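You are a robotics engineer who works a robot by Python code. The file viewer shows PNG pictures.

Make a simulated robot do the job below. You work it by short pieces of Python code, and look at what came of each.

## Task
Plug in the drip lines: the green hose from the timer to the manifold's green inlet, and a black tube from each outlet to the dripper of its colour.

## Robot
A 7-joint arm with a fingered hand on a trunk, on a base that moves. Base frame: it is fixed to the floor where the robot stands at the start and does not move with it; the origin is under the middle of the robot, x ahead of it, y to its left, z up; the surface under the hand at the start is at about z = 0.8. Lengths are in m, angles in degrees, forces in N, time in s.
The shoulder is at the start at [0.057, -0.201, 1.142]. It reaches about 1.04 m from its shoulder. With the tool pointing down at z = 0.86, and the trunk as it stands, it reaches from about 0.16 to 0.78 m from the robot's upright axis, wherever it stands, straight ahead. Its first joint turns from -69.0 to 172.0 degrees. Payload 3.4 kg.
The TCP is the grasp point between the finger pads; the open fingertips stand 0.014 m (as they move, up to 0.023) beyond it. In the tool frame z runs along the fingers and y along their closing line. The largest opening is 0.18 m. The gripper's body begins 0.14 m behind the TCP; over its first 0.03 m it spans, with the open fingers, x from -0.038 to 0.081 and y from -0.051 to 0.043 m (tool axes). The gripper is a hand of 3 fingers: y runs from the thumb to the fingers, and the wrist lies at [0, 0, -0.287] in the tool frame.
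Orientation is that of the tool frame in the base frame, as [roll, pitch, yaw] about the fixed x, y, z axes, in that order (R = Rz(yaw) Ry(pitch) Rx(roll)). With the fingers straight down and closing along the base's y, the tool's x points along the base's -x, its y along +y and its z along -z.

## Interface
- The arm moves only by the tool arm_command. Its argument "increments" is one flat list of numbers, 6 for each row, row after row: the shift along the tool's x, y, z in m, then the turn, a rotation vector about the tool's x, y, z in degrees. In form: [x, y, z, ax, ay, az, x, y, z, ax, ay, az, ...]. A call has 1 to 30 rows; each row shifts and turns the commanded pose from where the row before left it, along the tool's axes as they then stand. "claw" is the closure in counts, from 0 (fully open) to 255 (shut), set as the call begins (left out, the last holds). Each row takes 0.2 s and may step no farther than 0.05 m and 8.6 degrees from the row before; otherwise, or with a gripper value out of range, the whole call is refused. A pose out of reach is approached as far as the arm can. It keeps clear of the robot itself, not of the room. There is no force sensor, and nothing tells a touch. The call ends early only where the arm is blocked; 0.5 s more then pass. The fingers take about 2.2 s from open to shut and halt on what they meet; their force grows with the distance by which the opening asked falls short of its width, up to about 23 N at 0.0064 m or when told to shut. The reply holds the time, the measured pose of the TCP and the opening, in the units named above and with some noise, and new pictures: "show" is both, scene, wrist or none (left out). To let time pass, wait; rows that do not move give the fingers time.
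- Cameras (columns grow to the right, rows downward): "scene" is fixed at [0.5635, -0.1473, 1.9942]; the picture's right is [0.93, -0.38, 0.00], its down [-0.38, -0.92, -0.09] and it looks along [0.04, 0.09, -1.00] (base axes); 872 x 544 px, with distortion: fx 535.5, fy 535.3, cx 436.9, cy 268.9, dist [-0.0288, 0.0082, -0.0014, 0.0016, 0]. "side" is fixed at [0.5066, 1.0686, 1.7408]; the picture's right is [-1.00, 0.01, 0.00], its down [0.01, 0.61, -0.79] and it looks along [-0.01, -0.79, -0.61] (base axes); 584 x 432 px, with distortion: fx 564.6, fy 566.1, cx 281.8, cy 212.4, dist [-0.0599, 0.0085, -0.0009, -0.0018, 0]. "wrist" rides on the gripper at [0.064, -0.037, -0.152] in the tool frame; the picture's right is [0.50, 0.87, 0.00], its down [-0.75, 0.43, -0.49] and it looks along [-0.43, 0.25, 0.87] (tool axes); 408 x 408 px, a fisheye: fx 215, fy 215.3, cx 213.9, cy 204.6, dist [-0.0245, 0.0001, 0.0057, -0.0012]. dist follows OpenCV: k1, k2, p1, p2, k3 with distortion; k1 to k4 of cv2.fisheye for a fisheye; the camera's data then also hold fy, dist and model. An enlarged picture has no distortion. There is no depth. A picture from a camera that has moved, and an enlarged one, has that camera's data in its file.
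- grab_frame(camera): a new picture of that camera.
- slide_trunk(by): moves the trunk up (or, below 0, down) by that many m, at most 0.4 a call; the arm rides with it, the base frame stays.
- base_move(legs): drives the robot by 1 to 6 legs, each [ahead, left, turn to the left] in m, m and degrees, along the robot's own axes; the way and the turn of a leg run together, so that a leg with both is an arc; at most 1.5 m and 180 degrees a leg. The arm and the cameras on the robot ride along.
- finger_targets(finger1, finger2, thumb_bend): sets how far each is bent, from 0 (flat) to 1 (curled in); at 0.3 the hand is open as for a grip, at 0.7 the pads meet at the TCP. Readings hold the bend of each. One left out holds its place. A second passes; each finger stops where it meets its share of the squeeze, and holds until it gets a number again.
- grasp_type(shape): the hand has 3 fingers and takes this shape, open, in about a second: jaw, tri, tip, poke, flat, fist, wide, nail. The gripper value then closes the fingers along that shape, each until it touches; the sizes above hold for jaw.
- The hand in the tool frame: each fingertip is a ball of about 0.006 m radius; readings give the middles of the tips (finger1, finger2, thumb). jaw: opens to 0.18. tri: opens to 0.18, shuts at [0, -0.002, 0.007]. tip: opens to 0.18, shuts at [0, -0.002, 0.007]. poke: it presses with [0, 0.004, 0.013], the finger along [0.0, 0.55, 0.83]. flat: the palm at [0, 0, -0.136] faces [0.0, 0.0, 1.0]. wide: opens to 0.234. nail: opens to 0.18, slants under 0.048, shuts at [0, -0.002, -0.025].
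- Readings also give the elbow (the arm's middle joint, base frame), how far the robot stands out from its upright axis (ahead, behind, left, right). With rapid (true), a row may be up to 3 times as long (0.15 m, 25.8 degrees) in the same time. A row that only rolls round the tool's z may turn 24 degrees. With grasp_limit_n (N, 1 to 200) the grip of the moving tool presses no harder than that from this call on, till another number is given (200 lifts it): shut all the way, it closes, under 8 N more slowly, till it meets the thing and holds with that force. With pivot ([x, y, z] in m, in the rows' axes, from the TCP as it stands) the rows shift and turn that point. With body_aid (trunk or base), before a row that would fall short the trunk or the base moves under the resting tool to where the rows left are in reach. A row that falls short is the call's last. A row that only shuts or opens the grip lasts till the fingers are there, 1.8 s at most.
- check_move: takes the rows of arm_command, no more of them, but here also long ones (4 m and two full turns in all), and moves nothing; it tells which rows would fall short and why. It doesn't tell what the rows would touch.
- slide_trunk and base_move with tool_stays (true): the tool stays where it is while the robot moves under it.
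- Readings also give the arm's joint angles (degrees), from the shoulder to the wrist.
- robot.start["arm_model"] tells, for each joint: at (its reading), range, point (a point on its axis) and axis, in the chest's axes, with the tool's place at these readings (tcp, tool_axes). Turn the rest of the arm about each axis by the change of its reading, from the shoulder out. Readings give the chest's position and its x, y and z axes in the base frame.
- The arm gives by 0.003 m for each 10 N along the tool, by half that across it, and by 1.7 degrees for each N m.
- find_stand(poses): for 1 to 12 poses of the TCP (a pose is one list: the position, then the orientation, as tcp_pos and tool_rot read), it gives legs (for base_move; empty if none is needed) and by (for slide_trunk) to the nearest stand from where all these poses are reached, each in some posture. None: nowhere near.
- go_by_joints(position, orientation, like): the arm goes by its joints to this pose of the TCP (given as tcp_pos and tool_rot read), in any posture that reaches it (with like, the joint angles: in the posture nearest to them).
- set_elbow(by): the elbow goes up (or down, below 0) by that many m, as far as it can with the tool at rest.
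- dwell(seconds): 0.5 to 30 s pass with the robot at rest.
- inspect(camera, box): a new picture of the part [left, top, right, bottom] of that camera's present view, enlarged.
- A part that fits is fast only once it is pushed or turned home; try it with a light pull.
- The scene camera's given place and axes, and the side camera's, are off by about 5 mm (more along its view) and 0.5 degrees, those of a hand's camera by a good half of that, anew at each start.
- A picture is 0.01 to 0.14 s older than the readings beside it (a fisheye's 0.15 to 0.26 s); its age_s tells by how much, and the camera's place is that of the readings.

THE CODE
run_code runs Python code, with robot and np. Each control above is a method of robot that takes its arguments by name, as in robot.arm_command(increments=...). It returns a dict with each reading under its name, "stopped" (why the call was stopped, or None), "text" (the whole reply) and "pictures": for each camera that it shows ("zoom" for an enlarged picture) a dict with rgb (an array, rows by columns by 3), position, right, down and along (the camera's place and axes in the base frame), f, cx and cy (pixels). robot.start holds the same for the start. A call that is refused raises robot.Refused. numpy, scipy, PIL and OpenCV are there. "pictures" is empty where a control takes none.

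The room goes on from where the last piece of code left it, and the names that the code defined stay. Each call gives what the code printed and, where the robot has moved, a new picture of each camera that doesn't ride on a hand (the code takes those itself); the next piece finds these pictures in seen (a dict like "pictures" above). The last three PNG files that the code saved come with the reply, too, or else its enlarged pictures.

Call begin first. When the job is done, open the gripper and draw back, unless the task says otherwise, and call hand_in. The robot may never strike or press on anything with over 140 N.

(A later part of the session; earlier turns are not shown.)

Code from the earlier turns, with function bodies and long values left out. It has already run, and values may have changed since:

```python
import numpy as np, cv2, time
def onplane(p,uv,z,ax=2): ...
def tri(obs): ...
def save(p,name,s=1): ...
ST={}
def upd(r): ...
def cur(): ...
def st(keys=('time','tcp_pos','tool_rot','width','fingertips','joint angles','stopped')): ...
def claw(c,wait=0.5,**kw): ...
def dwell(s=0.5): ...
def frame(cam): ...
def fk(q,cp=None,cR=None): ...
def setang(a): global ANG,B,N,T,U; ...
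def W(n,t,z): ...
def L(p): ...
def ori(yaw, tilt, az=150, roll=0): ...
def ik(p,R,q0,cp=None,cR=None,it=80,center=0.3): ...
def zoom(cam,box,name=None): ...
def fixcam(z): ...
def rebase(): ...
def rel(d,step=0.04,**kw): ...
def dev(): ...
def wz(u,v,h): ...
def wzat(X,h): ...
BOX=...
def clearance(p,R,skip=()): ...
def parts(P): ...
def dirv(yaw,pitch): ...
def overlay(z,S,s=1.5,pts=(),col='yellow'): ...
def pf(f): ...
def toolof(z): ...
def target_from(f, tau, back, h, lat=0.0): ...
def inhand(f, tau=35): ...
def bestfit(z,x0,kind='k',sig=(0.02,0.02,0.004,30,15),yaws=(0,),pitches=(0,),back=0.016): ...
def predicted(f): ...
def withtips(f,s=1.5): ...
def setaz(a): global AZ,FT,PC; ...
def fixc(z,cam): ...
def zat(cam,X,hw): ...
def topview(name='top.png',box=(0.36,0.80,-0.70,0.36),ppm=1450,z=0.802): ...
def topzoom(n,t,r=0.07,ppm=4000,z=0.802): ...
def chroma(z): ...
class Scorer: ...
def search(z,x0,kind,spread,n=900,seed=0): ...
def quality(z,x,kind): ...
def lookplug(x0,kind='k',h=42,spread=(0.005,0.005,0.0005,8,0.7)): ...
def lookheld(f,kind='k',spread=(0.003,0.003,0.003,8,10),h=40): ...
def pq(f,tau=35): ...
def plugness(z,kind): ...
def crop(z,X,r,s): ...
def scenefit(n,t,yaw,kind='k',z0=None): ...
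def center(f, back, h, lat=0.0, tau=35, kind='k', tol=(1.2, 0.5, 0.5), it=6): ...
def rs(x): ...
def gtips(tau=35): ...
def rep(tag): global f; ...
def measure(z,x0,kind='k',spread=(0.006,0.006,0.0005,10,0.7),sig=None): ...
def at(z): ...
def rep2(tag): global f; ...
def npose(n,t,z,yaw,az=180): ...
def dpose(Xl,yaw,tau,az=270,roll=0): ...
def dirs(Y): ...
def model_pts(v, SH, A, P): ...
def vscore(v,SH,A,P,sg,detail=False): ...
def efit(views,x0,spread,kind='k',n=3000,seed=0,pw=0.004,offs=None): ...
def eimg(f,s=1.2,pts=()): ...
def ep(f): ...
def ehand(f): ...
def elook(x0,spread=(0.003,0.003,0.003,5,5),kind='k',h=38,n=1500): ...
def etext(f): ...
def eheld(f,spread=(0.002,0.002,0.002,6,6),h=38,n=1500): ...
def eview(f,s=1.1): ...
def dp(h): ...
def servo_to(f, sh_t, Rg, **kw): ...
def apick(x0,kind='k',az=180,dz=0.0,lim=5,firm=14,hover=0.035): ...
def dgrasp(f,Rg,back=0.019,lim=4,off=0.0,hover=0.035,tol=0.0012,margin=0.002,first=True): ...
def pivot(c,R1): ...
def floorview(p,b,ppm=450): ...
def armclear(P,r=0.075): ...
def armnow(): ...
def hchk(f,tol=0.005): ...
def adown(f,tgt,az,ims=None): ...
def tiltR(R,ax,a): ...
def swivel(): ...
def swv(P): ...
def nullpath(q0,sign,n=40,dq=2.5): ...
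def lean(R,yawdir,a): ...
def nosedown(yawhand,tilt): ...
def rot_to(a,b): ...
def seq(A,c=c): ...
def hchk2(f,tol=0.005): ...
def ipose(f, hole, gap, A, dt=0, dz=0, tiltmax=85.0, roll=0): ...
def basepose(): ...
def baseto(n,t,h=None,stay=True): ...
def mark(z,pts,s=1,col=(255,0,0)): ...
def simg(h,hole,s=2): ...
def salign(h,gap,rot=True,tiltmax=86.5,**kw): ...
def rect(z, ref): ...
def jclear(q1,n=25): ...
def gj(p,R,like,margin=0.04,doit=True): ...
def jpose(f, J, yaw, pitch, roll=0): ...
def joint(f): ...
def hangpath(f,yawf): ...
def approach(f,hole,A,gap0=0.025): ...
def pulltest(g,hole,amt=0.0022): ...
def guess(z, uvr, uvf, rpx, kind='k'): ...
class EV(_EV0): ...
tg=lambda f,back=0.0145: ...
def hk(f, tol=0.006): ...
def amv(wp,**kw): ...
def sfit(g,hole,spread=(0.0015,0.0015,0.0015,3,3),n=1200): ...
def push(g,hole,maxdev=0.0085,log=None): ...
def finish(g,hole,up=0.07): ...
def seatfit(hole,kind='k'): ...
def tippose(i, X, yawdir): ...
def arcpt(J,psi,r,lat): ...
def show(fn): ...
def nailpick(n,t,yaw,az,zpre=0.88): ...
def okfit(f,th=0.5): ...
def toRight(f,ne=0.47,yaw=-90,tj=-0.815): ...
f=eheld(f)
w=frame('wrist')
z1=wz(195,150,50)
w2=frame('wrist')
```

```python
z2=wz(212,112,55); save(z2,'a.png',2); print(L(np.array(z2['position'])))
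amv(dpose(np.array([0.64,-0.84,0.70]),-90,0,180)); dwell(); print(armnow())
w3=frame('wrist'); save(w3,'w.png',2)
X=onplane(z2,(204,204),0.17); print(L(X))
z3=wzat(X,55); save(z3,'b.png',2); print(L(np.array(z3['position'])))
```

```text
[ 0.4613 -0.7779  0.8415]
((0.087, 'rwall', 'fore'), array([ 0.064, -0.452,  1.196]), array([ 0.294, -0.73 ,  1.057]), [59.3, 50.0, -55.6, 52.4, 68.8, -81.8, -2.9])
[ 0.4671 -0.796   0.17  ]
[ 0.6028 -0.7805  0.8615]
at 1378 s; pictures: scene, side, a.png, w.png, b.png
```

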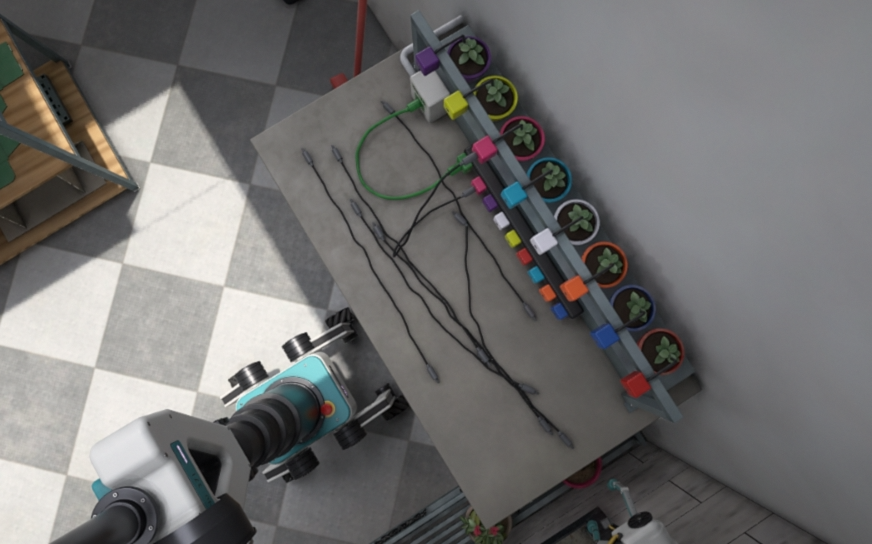

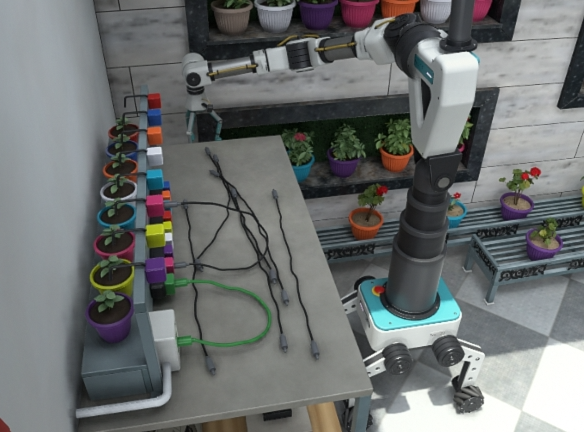

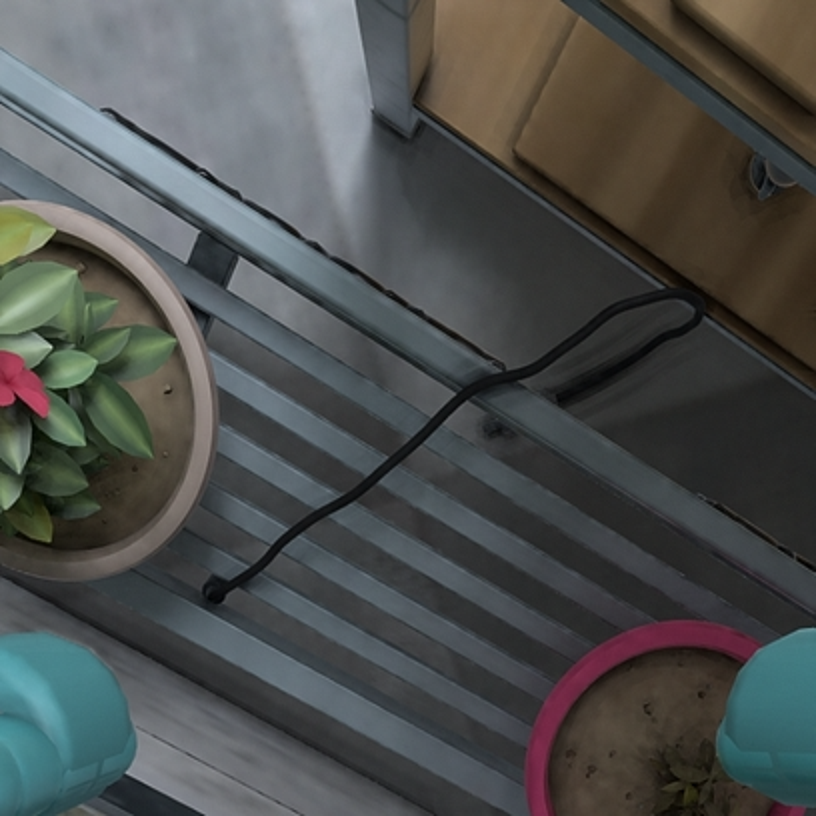

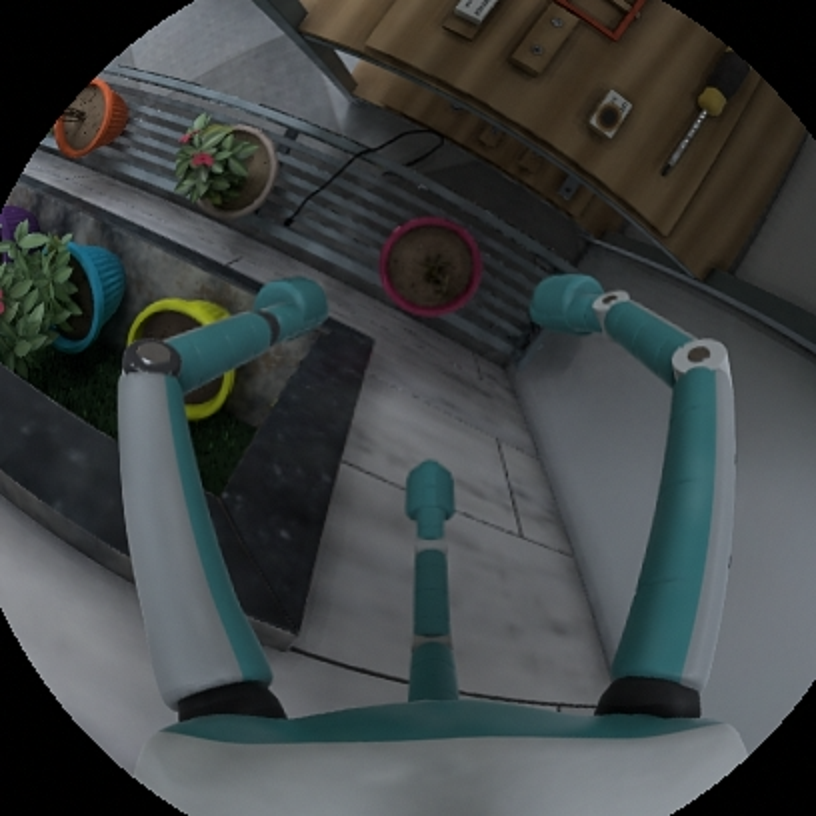

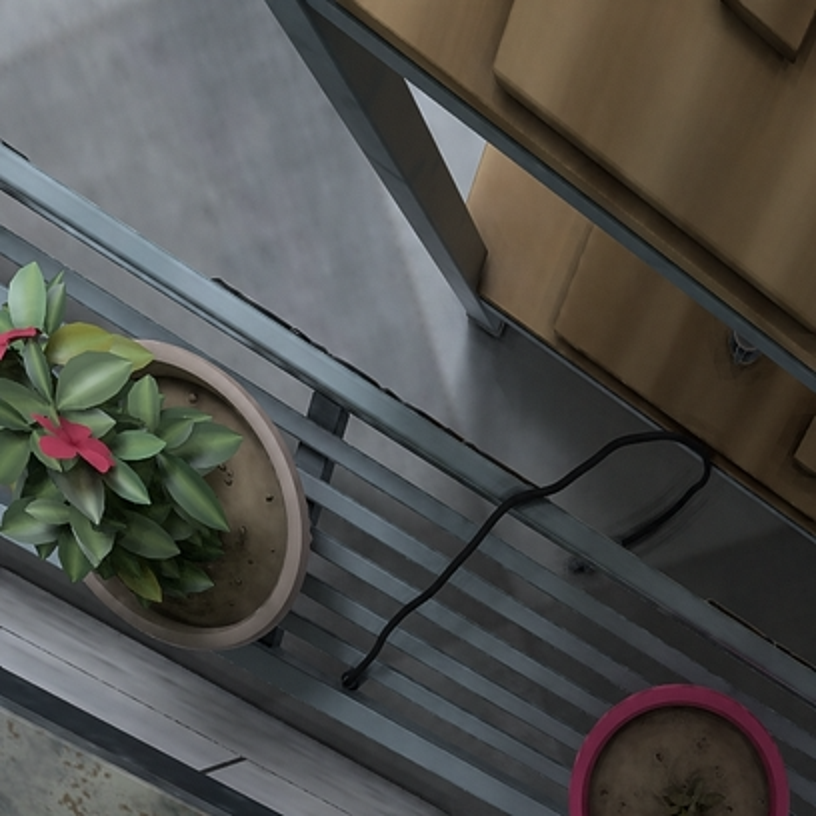

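```python
def t3(name,a,b,c):
    obs=[(z,(u[0]/2,u[1]/2)) for z,u in ((z1,a),(z2,b),(z3,c)) if u is not None]
    X,r=tri(obs); print(name,L(X).round(4),(r*1000).round(1)); return L(X)
t3('plug1',(78,556),(213,591),(350,681))
t3('kink',(257,492),(352,497),(430,592))
t3('rail',(392,424),(478,386),(508,504))
t3('dip',(452,419),(530,371),(553,488))
t3('bend',(532,386),(612,310),(617,442))
t3('plug2tip',(392,460),(490,426),(576,565))
t3('legfoot',(318,154),(372,110),(467,316))
t3('legfoot2',(352,190),(410,138),(497,337))
t3('orn end',(78,100),(103,110),(213,280))
t3('orn end2',(606,572),(700,496),(708,600))
t3('cross',(163,275),(228,290),(338,440))
t3('leaf',(128,322),(176,340),(243,437))
w2f=fixcam(w2); w3f=fixcam(w3)
for nm,a,b in (('pinkpot',(515,317),(430,266)),('wall frame corner',(463,392),(374,341))):
    X,r=tri([(w2f,(a[0]/2,a[1]/2)),(w3f,(b[0]/2,b[1]/2))]); print(nm,L(X).round(3),r.round(4))
print(ST['trunk travel left (down, up)'],ST['stands out'])
```

```text
plug1 [ 0.4162 -0.9342  0.123 ] [0.5 0.9 1. ]
kink [ 0.4614 -0.8434  0.1935] [1.1 0.8 0.8]
rail [ 0.4888 -0.7734  0.209 ] [1.7 3.3 1.9]
dip [ 0.5082 -0.7533  0.2044] [0.7 0.4 0.7]
bend [ 0.5297 -0.7123  0.1855] [0.4 0.5 0.2]
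plug2tip [ 0.5188 -0.7837  0.0013] [0.5 0.6 0.2]
legfoot [ 0.3759 -0.6811 -0.0037] [0.7 1.3 1. ]
legfoot2 [ 0.4022 -0.6826  0.0047] [0.7 1.  0.4]
orn end [ 0.2926 -0.7614  0.1862] [0.4 0.7 0.4]
orn end2 [ 0.6222 -0.7556  0.1676] [3.7 4.  1.2]
cross [ 0.3624 -0.7963  0.1343] [2.3 0.3 2.3]
leaf [ 0.3747 -0.8178  0.2993] [0.9 0.7 0.4]
pinkpot [ 0.663 -0.869  0.242] [0.0023 0.0023]
wall frame corner [ 0.642 -0.99   0.3  ] [0.0023 0.0023]
[-0.305, 0.238] [0.668, 0.279, 0.256, 0.675]
at 1378 s; pictures: none, as the robot has not moved
```

```python
for nm,a,b in (('flower1',(275,175),(185,138)),('flower2',(297,205),(203,160)),('orange pot',(135,135),(90,118)),('yellowpot',(280,418),(182,358))):
    X,r=tri([(w2f,(a[0]/2,a[1]/2)),(w3f,(b[0]/2,b[1]/2))]); print(nm,L(X).round(3),r.round(4))
BOX['bench']=((-1.5,0.9),(-1.0,-0.755),(0,0.16))
BOX['brail']=((-1.5,0.9),(-0.788,-0.755),(0,0.203))
BOX['beige']=((0.19,0.392),(-0.99,-0.77),(0,0.42))
BOX['orangep']=((-0.15,0.1),(-0.99,-0.76),(0,0.52))
BOX['pinkp']=((0.585,0.745),(-0.95,-0.79),(0,0.30))
BOX['rwall']=((-3,3),(-3,-0.988),(0,3))
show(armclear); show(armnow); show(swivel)
amv(dpose(np.array([0.46,-0.83,0.70]),-90,0,180)); print(armnow())
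for k in range(2):
    upd(robot.slide_trunk(by=-0.1,tool_stays=True)); rebase(); print(ST['stopped'],L(cur()[0]),ST['chest axes'],armnow())
    if armnow()[0][0]<0.03: break
```

```text
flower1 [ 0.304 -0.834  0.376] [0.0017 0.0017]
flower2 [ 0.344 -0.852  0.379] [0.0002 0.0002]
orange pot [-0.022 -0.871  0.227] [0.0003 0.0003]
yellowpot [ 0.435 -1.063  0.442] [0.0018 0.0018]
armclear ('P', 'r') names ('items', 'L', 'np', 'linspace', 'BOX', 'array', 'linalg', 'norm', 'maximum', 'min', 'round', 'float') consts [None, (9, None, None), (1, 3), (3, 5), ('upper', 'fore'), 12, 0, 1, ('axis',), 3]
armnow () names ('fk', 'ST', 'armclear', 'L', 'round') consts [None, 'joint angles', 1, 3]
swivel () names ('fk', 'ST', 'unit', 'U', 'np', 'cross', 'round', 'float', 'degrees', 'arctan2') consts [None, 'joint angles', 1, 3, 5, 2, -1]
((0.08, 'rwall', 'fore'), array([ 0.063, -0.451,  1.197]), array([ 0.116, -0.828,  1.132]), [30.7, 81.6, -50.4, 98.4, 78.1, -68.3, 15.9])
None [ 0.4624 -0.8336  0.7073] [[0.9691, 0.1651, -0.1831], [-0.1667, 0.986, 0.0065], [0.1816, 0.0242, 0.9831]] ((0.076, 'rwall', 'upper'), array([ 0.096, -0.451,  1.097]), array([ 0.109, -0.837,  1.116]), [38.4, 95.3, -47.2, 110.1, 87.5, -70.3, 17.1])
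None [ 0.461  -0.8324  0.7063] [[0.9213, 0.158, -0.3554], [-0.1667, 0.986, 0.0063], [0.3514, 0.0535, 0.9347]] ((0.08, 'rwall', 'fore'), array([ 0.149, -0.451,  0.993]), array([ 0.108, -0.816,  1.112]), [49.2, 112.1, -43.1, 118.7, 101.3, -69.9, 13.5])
at 1384 s; pictures: scene, side
```

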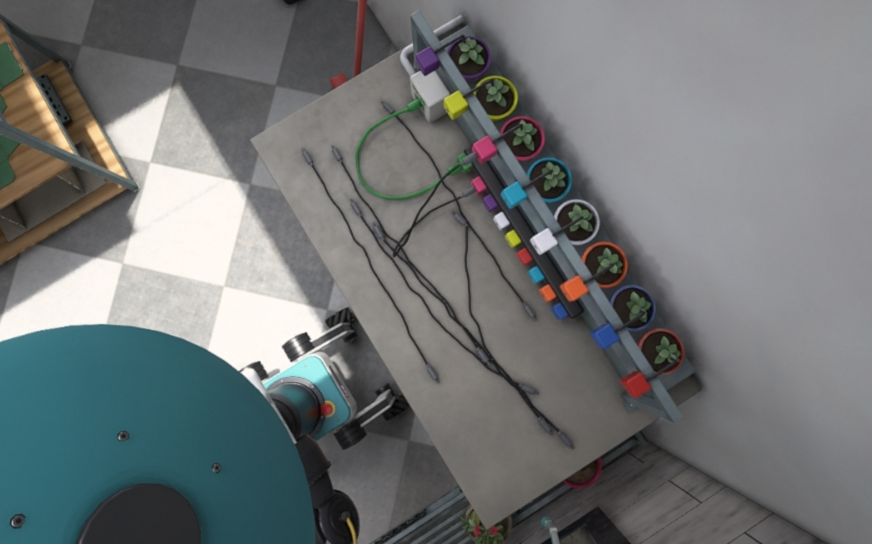

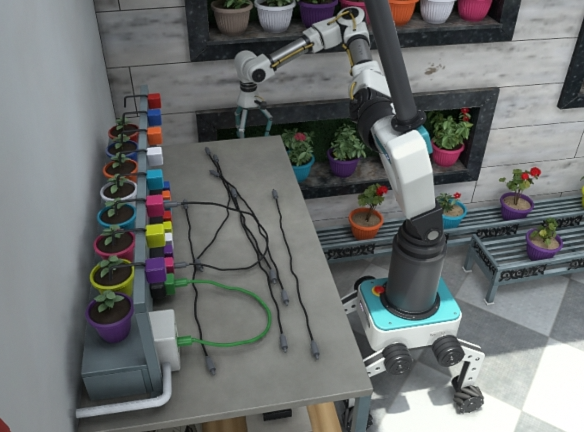

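```python
print(ST['stands out'],ST['trunk travel left (down, up)'])
zs=fixc(zoom('side',(380,200,584,351)),'side'); save(zs,'s.png',1.5)
sf=fixc(frame('side'),'side')
print(L(onplane(sf,(490,302),0)),L(onplane(sf,(469,269),0)))
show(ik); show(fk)
q0=np.array(ST['joint angles'])
for z in (0.6,0.5,0.4,0.3,0.2):
    p,R=dpose(np.array([0.464,-0.835,z]),-111,0,180)
    r=ik(p,R,q0); q=r[0]; 
    P=fk(q); 
    print(z,np.round(q),r[1:],clearance(p,R)[:2]); q0=q
print([np.shape(x) for x in P])
```

```text
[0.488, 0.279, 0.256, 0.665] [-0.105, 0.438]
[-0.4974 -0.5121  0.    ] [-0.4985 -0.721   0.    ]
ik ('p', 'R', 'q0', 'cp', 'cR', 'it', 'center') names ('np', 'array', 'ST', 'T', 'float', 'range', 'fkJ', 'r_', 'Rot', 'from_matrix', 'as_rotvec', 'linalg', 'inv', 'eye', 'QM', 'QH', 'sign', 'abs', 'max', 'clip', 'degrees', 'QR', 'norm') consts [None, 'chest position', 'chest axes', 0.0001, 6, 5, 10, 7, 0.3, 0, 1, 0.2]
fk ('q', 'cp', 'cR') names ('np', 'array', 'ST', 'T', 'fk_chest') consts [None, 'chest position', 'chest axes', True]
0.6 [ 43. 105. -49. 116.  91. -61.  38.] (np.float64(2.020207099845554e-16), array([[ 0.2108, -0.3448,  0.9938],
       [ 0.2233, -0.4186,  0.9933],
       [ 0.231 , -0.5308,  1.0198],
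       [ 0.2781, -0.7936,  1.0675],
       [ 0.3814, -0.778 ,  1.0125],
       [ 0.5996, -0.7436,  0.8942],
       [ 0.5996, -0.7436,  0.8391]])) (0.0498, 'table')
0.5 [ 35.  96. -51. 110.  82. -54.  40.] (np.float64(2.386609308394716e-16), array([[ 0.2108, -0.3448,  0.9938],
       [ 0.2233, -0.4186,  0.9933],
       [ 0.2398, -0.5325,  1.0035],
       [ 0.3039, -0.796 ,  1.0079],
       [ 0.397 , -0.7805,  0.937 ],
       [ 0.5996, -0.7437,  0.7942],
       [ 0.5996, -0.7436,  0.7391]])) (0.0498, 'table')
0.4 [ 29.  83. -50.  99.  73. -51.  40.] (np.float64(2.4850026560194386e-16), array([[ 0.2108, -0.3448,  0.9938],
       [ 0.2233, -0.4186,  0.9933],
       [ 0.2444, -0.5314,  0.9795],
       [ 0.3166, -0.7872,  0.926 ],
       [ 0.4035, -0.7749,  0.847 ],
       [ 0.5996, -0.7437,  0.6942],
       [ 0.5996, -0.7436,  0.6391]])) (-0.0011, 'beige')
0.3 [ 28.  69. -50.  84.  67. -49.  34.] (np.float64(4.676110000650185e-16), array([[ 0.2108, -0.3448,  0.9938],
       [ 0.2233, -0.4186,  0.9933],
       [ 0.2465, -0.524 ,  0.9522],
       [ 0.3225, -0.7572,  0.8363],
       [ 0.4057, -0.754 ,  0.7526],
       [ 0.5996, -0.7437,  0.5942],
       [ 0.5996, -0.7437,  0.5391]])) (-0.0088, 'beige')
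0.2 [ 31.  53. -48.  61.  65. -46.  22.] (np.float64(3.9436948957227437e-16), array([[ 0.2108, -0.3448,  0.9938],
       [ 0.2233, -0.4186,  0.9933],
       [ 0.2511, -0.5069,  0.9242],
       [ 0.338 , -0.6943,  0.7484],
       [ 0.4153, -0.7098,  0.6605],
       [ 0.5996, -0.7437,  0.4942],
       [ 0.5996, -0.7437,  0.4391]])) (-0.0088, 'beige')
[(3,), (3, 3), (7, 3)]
at 1384 s; pictures: s.png
```

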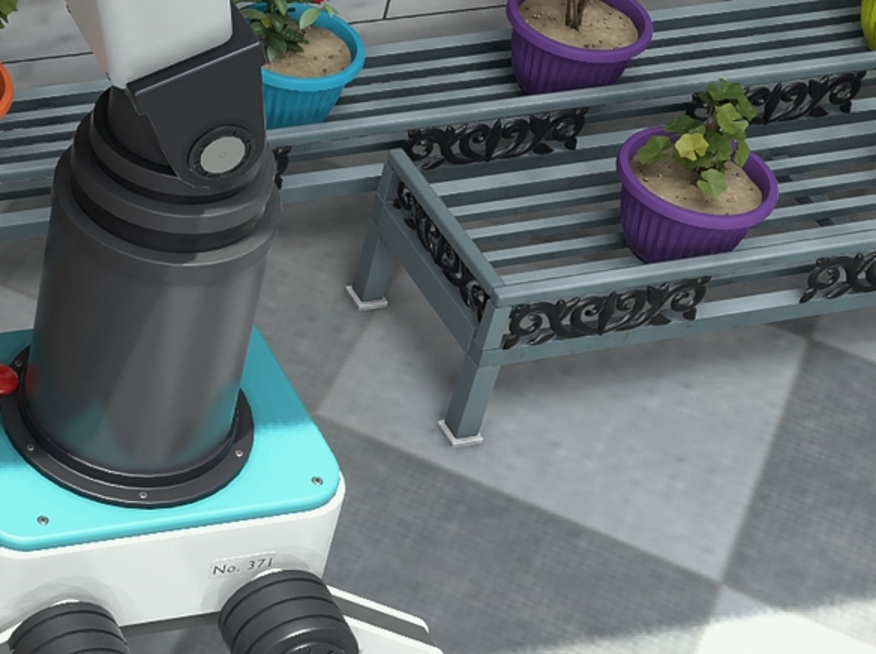

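```python
claw(200)
BOX['beige']=((0.19,0.385),(-0.99,-0.77),(0,0.40))
cp0=np.array(ST['chest position']); 
for dt,dn in ((0,0),(-0.05,0),(-0.09,0),(-0.05,-0.04),(-0.09,-0.04)):
    q0=np.array(ST['joint angles']); out=[]
    for z in (0.7,0.6,0.5,0.4,0.3,0.2):
        p,R=dpose(np.array([0.468,-0.825,z]),-111,0,180)
        cp=cp0+T*dt+N*dn
        r=ik(p,R,q0,cp=cp); q=r[0]; q0=q
        out.append((z,armclear(r[2]),round(float(r[1]),3)))
    print(dt,dn,out, L(r[2][3]).round(3))
print([ (z,clearance(*dpose(np.array([0.468,-0.825,z]),-111,0,180))[:2]) for z in (0.5,0.4,0.3,0.25,0.2,0.19)])
```

```text
0 0 [(0.7, (0.088, 'rwall', 'fore'), 0.0), (0.6, (0.083, 'rwall', 'upper'), 0.0), (0.5, (0.068, 'table', 'fore'), 0.0), (0.4, (0.068, 'table', 'fore'), 0.0), (0.3, (0.059, 'table', 'fore'), 0.0), (0.2, (0.033, 'table', 'fore'), 0.0)] [ 0.215 -0.741  0.748]
-0.05 0 [(0.7, (0.046, 'rwall', 'fore'), 0.0), (0.6, (0.034, 'rwall', 'fore'), 0.0), (0.5, (0.027, 'rwall', 'fore'), 0.0), (0.4, (0.036, 'rwall', 'fore'), 0.0), (0.3, (0.065, 'rwall', 'fore'), 0.0), (0.2, (0.051, 'beige', 'fore'), 0.0)] [ 0.205 -0.794  0.749]
-0.09 0 [(0.7, (0.006, 'rwall', 'upper'), 0.0), (0.6, (-0.006, 'rwall', 'fore'), 0.0), (0.5, (-0.013, 'rwall', 'fore'), 0.0), (0.4, (-0.001, 'rwall', 'fore'), 0.0), (0.3, (0.029, 'rwall', 'upper'), 0.0), (0.2, (0.051, 'beige', 'fore'), 0.0)] [ 0.2   -0.832  0.745]
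-0.05 -0.04 [(0.7, (0.042, 'rwall', 'upper'), 0.0), (0.6, (0.032, 'rwall', 'fore'), 0.0), (0.5, (0.03, 'rwall', 'upper'), 0.0), (0.4, (0.048, 'rwall', 'fore'), 0.0), (0.3, (0.068, 'table', 'fore'), 0.0), (0.2, (0.05, 'table', 'fore'), 0.0)] [ 0.195 -0.775  0.736]
-0.09 -0.04 [(0.7, (0.004, 'rwall', 'upper'), 0.0), (0.6, (-0.006, 'rwall', 'fore'), 0.0), (0.5, (-0.007, 'rwall', 'fore'), 0.0), (0.4, (0.009, 'rwall', 'upper'), 0.0), (0.3, (0.041, 'rwall', 'upper'), 0.0), (0.2, (0.051, 'beige', 'fore'), 0.0)] [ 0.191 -0.816  0.736]
[(0.5, (0.0398, 'table')), (0.4, (0.0368, 'beige')), (0.3, (0.0173, 'beige')), (0.25, (0.0173, 'beige')), (0.2, (0.0173, 'beige')), (0.19, (0.0077, 'brail'))]
at 1386 s; pictures: scene, side
```

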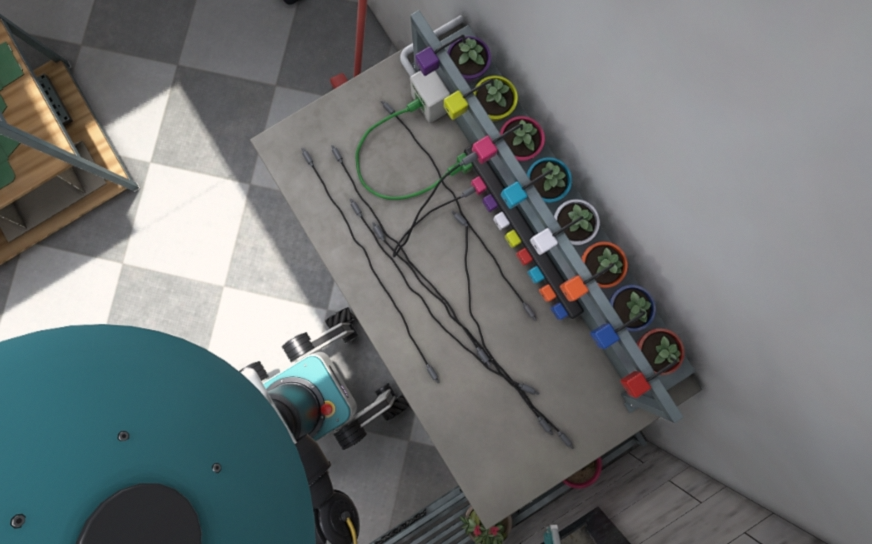

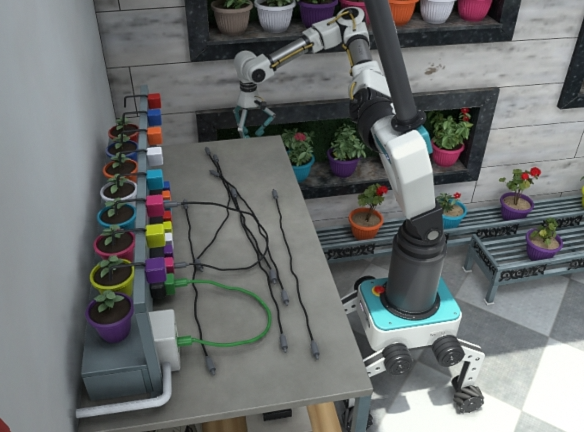

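```python
upd(robot.grasp_type(shape='jaw')); claw(190,grasp_limit_n=200)
for z in (0.68,0.6,0.52,0.44,0.38):
    amv(dpose(np.array([0.478,-0.83,z]),-111,0,180),step=0.03); a=armnow(); print(z,a[0],a[2],ST['joint angles'])
    if a[0][0]<0.025: break
dwell()
w=frame('wrist'); save(w,'w.png',2)
za=wzat(W(0.465,-0.835,0.195),70); save(za,'a.png',2); print(L(np.array(za['position'])))
```

```text
0.68 (0.082, 'rwall', 'fore') [ 0.126 -0.823  1.093] [45.9, 108.3, -40.7, 116.8, 98.7, -70.2, 36.0]
0.6 (0.082, 'rwall', 'fore') [ 0.145 -0.831  1.06 ] [41.3, 103.2, -45.8, 115.1, 91.0, -62.6, 38.3]
0.52 (0.075, 'table', 'fore') [ 0.163 -0.836  1.012] [36.8, 96.0, -49.1, 110.7, 83.0, -57.2, 40.2]
0.44 (0.073, 'table', 'fore') [ 0.177 -0.834  0.953] [33.5, 87.3, -51.1, 103.7, 76.1, -53.8, 40.6]
0.38 (0.073, 'table', 'fore') [ 0.185 -0.825  0.904] [32.2, 79.9, -52.1, 96.1, 72.0, -51.8, 38.9]
[ 0.4635 -0.7603  0.5422]
at 1397 s; pictures: scene, side, w.png, a.png
```

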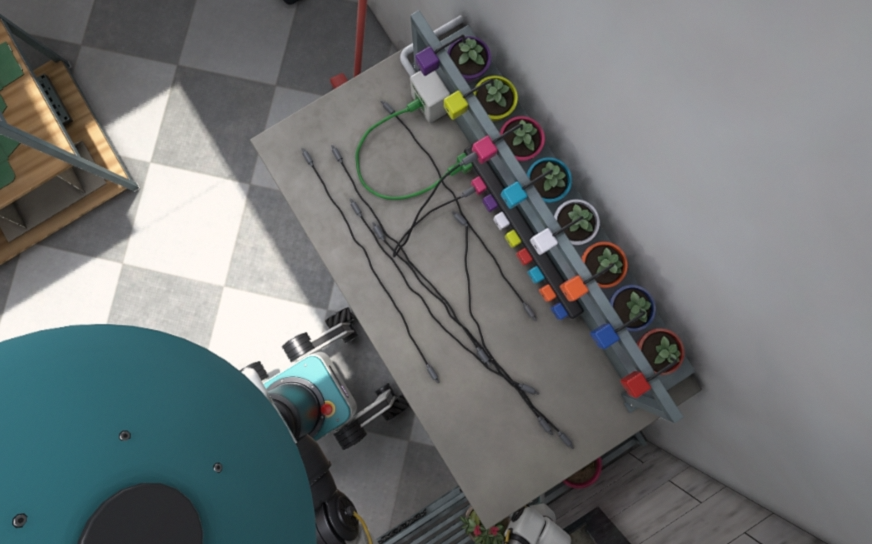

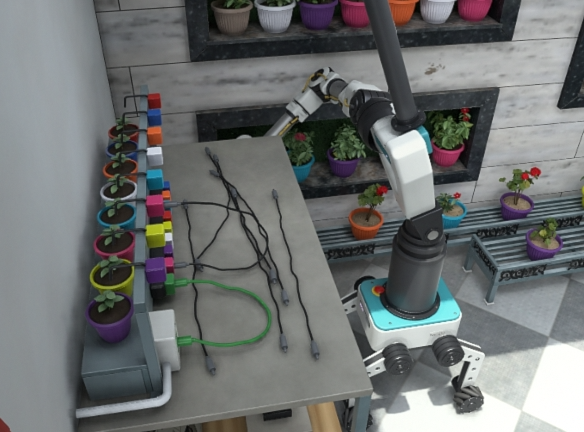

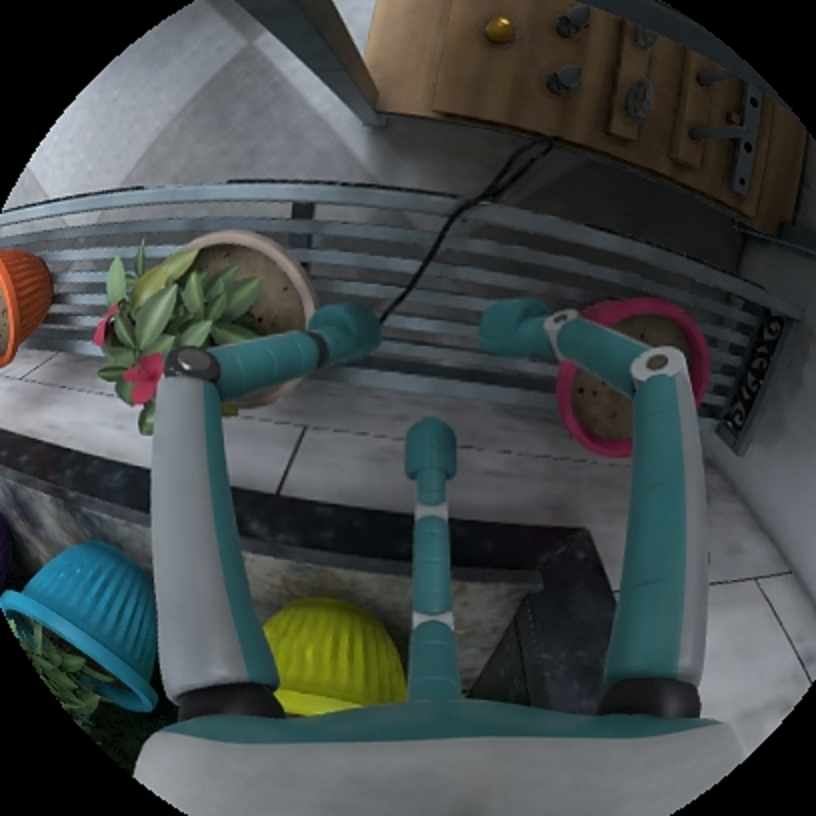

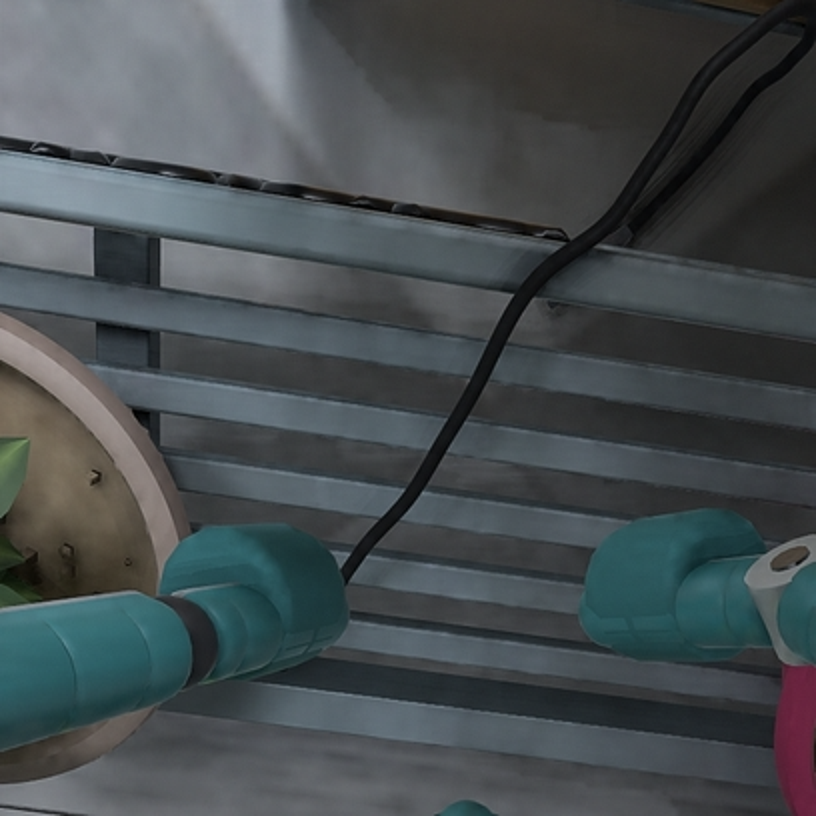

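```python
amv(dpose(np.array([0.515,-0.83,0.31]),-111,0,180),step=0.02); print(armnow()); dwell()
zb_=wzat(W(0.465,-0.835,0.195),70); save(zb_,'a.png',2)
amv(dpose(np.array([0.468,-0.83,0.27]),-111,0,180),step=0.02); print(armnow()); dwell()
zc_=wzat(W(0.465,-0.835,0.195),70); save(zc_,'b.png',2)
save(frame('wrist'),'w.png',2)
```

```text
((0.055, 'table', 'fore'), array([ 0.151, -0.451,  0.99 ]), array([ 0.22 , -0.793,  0.826]), [38.6, 66.8, -54.8, 80.6, 68.6, -53.6, 33.3])
((0.059, 'table', 'fore'), array([ 0.151, -0.451,  0.99 ]), array([ 0.202, -0.793,  0.818]), [32.3, 66.7, -55.6, 80.2, 66.8, -46.4, 34.6])
at 1400 s; pictures: scene, side, a.png, b.png, w.png
```

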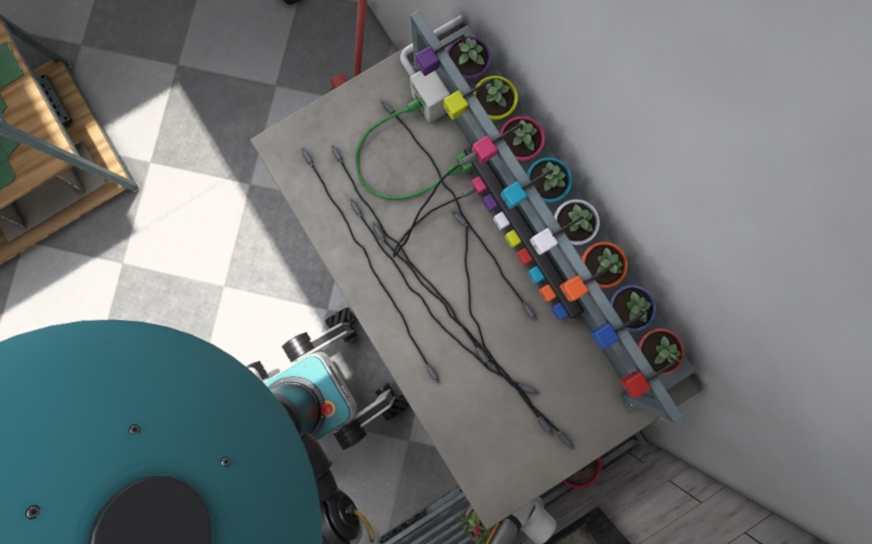

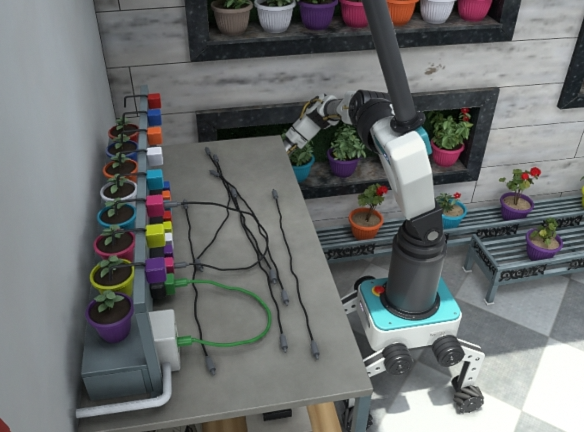

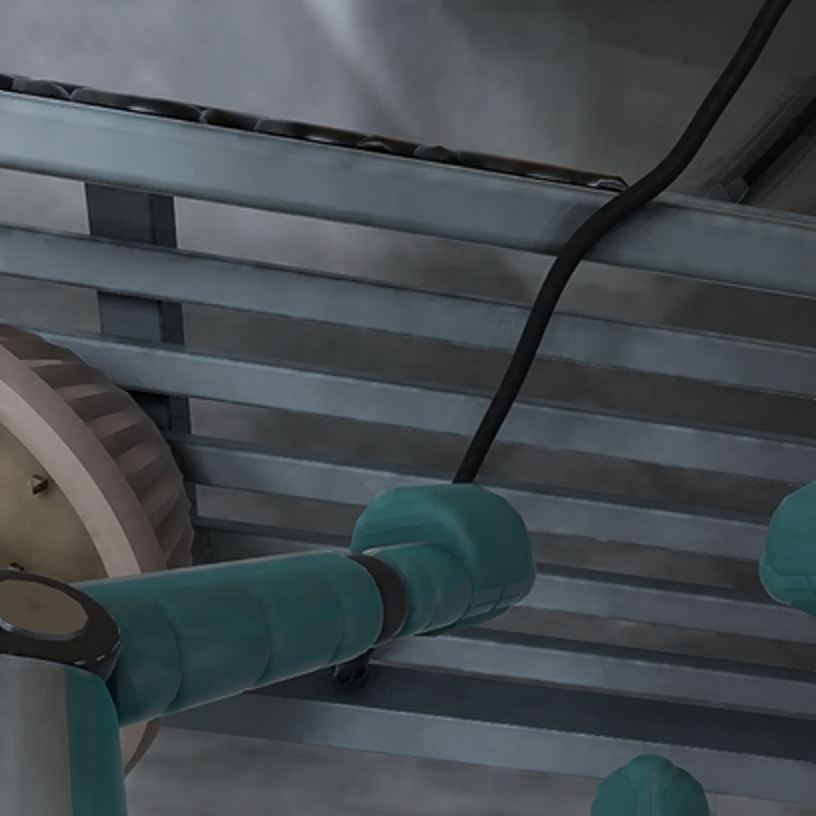

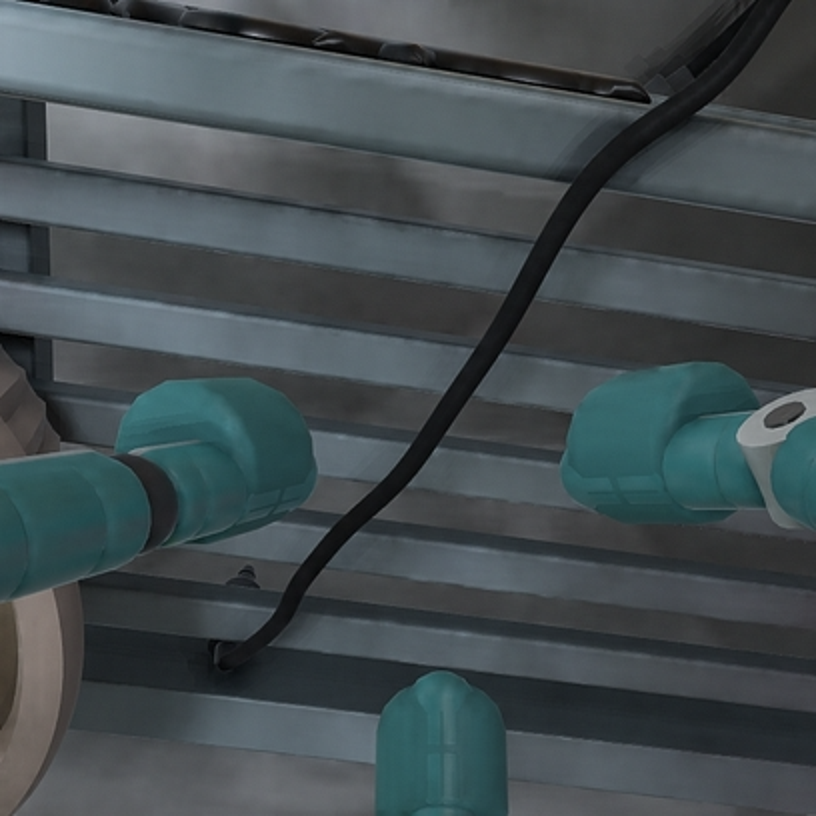

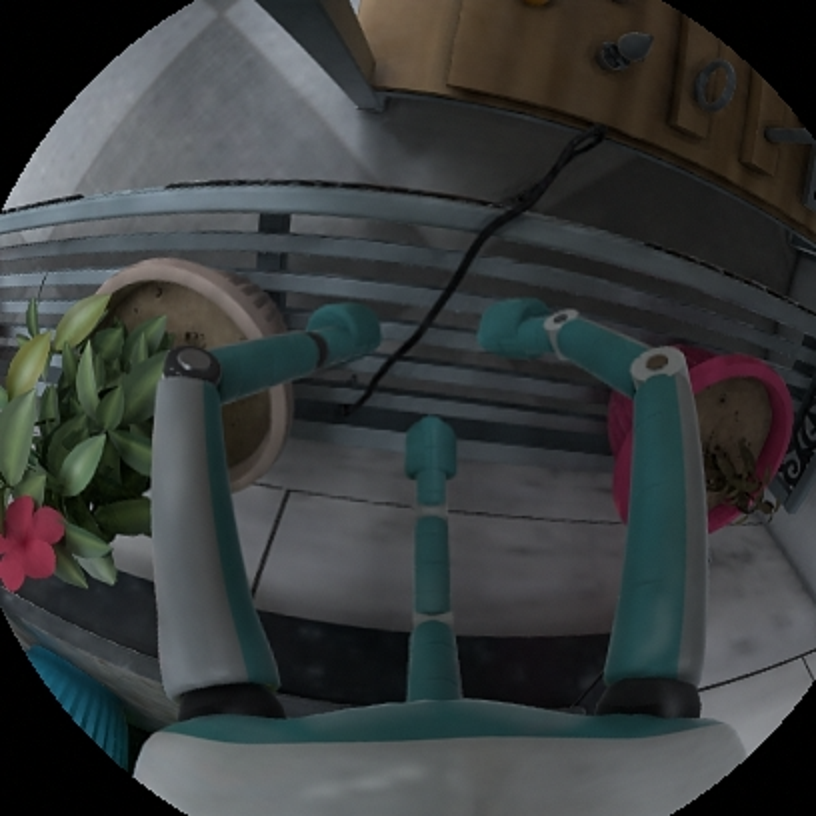

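```python
def curve3(zA,ptsA,zB,ptsB,s=2):
    pB=np.array(ptsB,float); dense=np.concatenate([np.linspace(pB[i],pB[i+1],30) for i in range(len(pB)-1)])
    out=[]
    for a in ptsA:
        best=min(((np.linalg.norm(tri([(zA,np.array(a)/s),(zB,b/s)])[1]),k) for k,b in enumerate(dense)))
        X,r=tri([(zA,np.array(a)/s),(zB,dense[best[1]]/s)]); out.append(L(X)); print(a,L(X).round(4),round(best[0]*1000,2))
    return np.array(out)
cB=[(775,5),(720,95),(675,165),(620,207),(580,242),(545,303),(512,380),(487,432),(462,482)]
cA=[(700,92),(640,133),(597,172),(555,230),(515,305),(480,365),(440,422)]
C3=curve3(zc_,cA,zb_,cB)
cZ=[(690,95),(650,160),(612,220),(565,255),(527,287),(495,345),(465,405),(435,455),(408,500),(375,535),(347,572)]
C4=curve3(zc_,cA+[(400,478),(345,528)],za,cZ)
print(np.diff(C3,axis=0).round(4))
```

```text
(700, 92) [ 0.5063 -0.7567  0.2077] 0.01
(640, 133) [ 0.4975 -0.7651  0.2059] 0.0
(597, 172) [ 0.4905 -0.7726  0.2094] 0.01
(555, 230) [ 0.4851 -0.7841  0.2076] 0.12
(515, 305) [ 0.48   -0.7988  0.2092] 0.06
(480, 365) [ 0.4753 -0.8119  0.2077] 0.01
(440, 422) [ 0.4695 -0.8268  0.2017] 0.04
(700, 92) [ 0.5052 -0.7566  0.2126] 0.1
(640, 133) [ 0.4968 -0.765   0.2094] 0.07
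(597, 172) [ 0.4895 -0.7721  0.2157] 0.11
(555, 230) [ 0.4848 -0.7839  0.2091] 0.2
(515, 305) [ 0.4793 -0.7973  0.2162] 0.14
(480, 365) [ 0.4749 -0.8107  0.2125] 0.03
(440, 422) [ 0.4693 -0.8251  0.2069] 0.09
(400, 478) [ 0.4629 -0.8424  0.1971] 0.01
(345, 528) [ 0.452  -0.8609  0.1864] 0.09
[[-0.0088 -0.0084 -0.0018]
 [-0.007  -0.0075  0.0036]
 [-0.0054 -0.0115 -0.0018]
 [-0.0051 -0.0147  0.0016]
 [-0.0046 -0.0131 -0.0015]
 [-0.0058 -0.0149 -0.006 ]]
at 1400 s; pictures: none, as the robot has not moved
```

```python
claw(205)
Gt=np.array([0.4705,-0.824,0.204])
Rg=ori(-110.5,-5,180)
def tp(X,tl): return (W(*X)-Rg@np.array(tl),Rg)
print(clearance(*tp(Gt,(0,-0.002,0.001))))
amv(tp(Gt+np.array([0,0,0.03]),(0,-0.002,0.001)),step=0.015,margin=0.003); dwell(); print(armnow(),dev())
z=wzat(W(*Gt),45); save(mark(z,[W(*Gt)],1.5),'a.png')
amv(tp(Gt,(0,-0.002,0.001)),step=0.008,margin=0.002); dwell(); print(armnow(),dev())
z=wzat(W(*Gt),45); save(mark(z,[W(*Gt),cur()[0]+cur()[1]@np.array([0,-0.002,0.001])],1.5),'b.png')
```

```text
(0.0021, 'brail', (0.03, 0.017, 0.005))
((0.059, 'table', 'fore'), array([ 0.151, -0.451,  0.99 ]), array([ 0.214, -0.771,  0.784]), [33.5, 60.3, -54.3, 68.5, 75.9, -43.5, 20.6]) [ 0.8 -0.5 -0.4]
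((0.046, 'table', 'fore'), array([ 0.151, -0.45 ,  0.99 ]), array([ 0.227, -0.75 ,  0.758]), [35.2, 55.0, -54.1, 59.7, 77.2, -42.9, 14.9]) [ 1.4 -1.4 -1. ]
at 1405 s; pictures: scene, side, a.png, b.png
```

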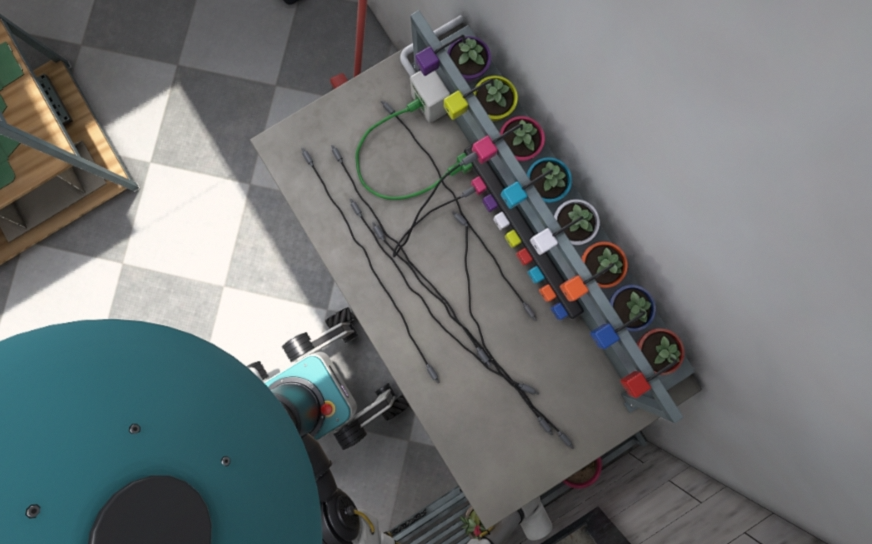

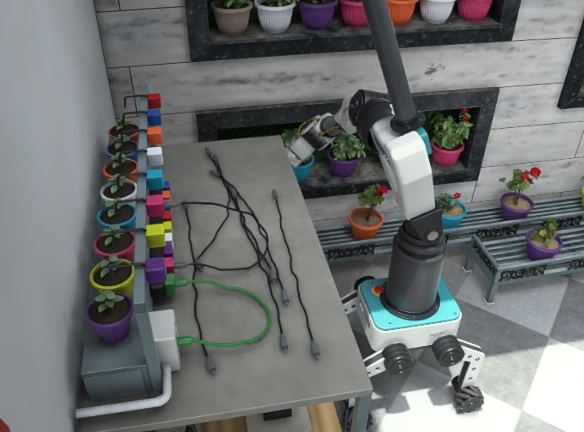

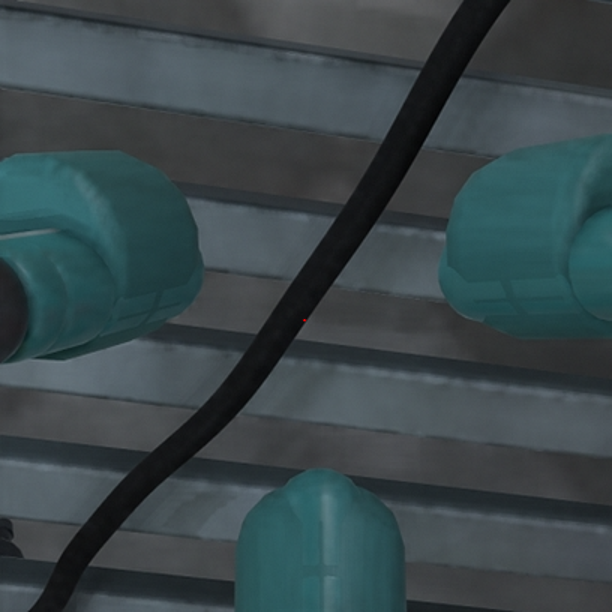

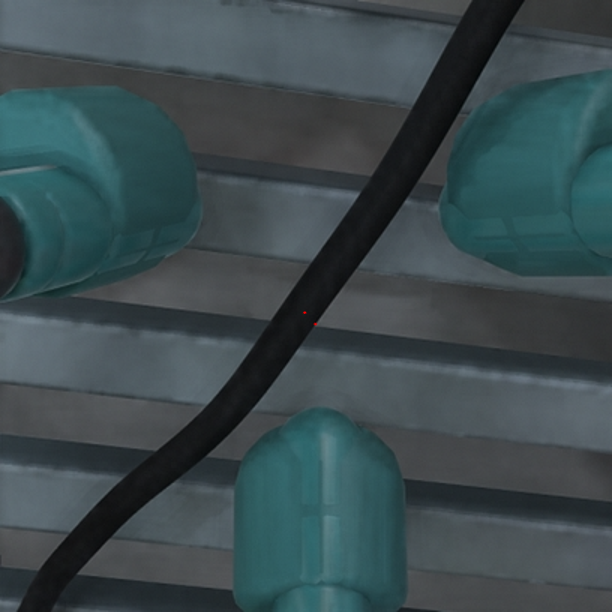

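```python
rel((0,0,-0.003),step=0.003)
claw(255,grasp_limit_n=6,wait=1.0); print(ST['fingertips'],dev())
claw(255,grasp_limit_n=14,wait=0.5); print(ST['fingertips'],dev())
z=wzat(cur()[0],45); save(z,'a.png',1.5)
rel((0,-0.004,0.02),step=0.008); dwell(); print(ST['fingertips'],dev())
z=wzat(cur()[0],45); save(z,'b.png',1.5)
save(frame('wrist'),'w.png',2)
```

```text
[[0.0058, 0.0048, 0.0081], [-0.0063, 0.0063, 0.0074], [-0.0002, -0.0035, 0.0081]] [ 0.2 -1.6 -0.5]
[[0.0035, 0.0061, 0.0071], [-0.0049, 0.006, 0.0074], [0.0001, -0.0019, 0.0071]] [ 0.3 -1.6 -0.4]
[[0.0035, 0.0061, 0.0071], [-0.0049, 0.006, 0.0074], [-0.0002, -0.0005, 0.0076]] [-0.8 -1.5 -0.5]
at 1413 s; pictures: scene, side, a.png, b.png, w.png
```

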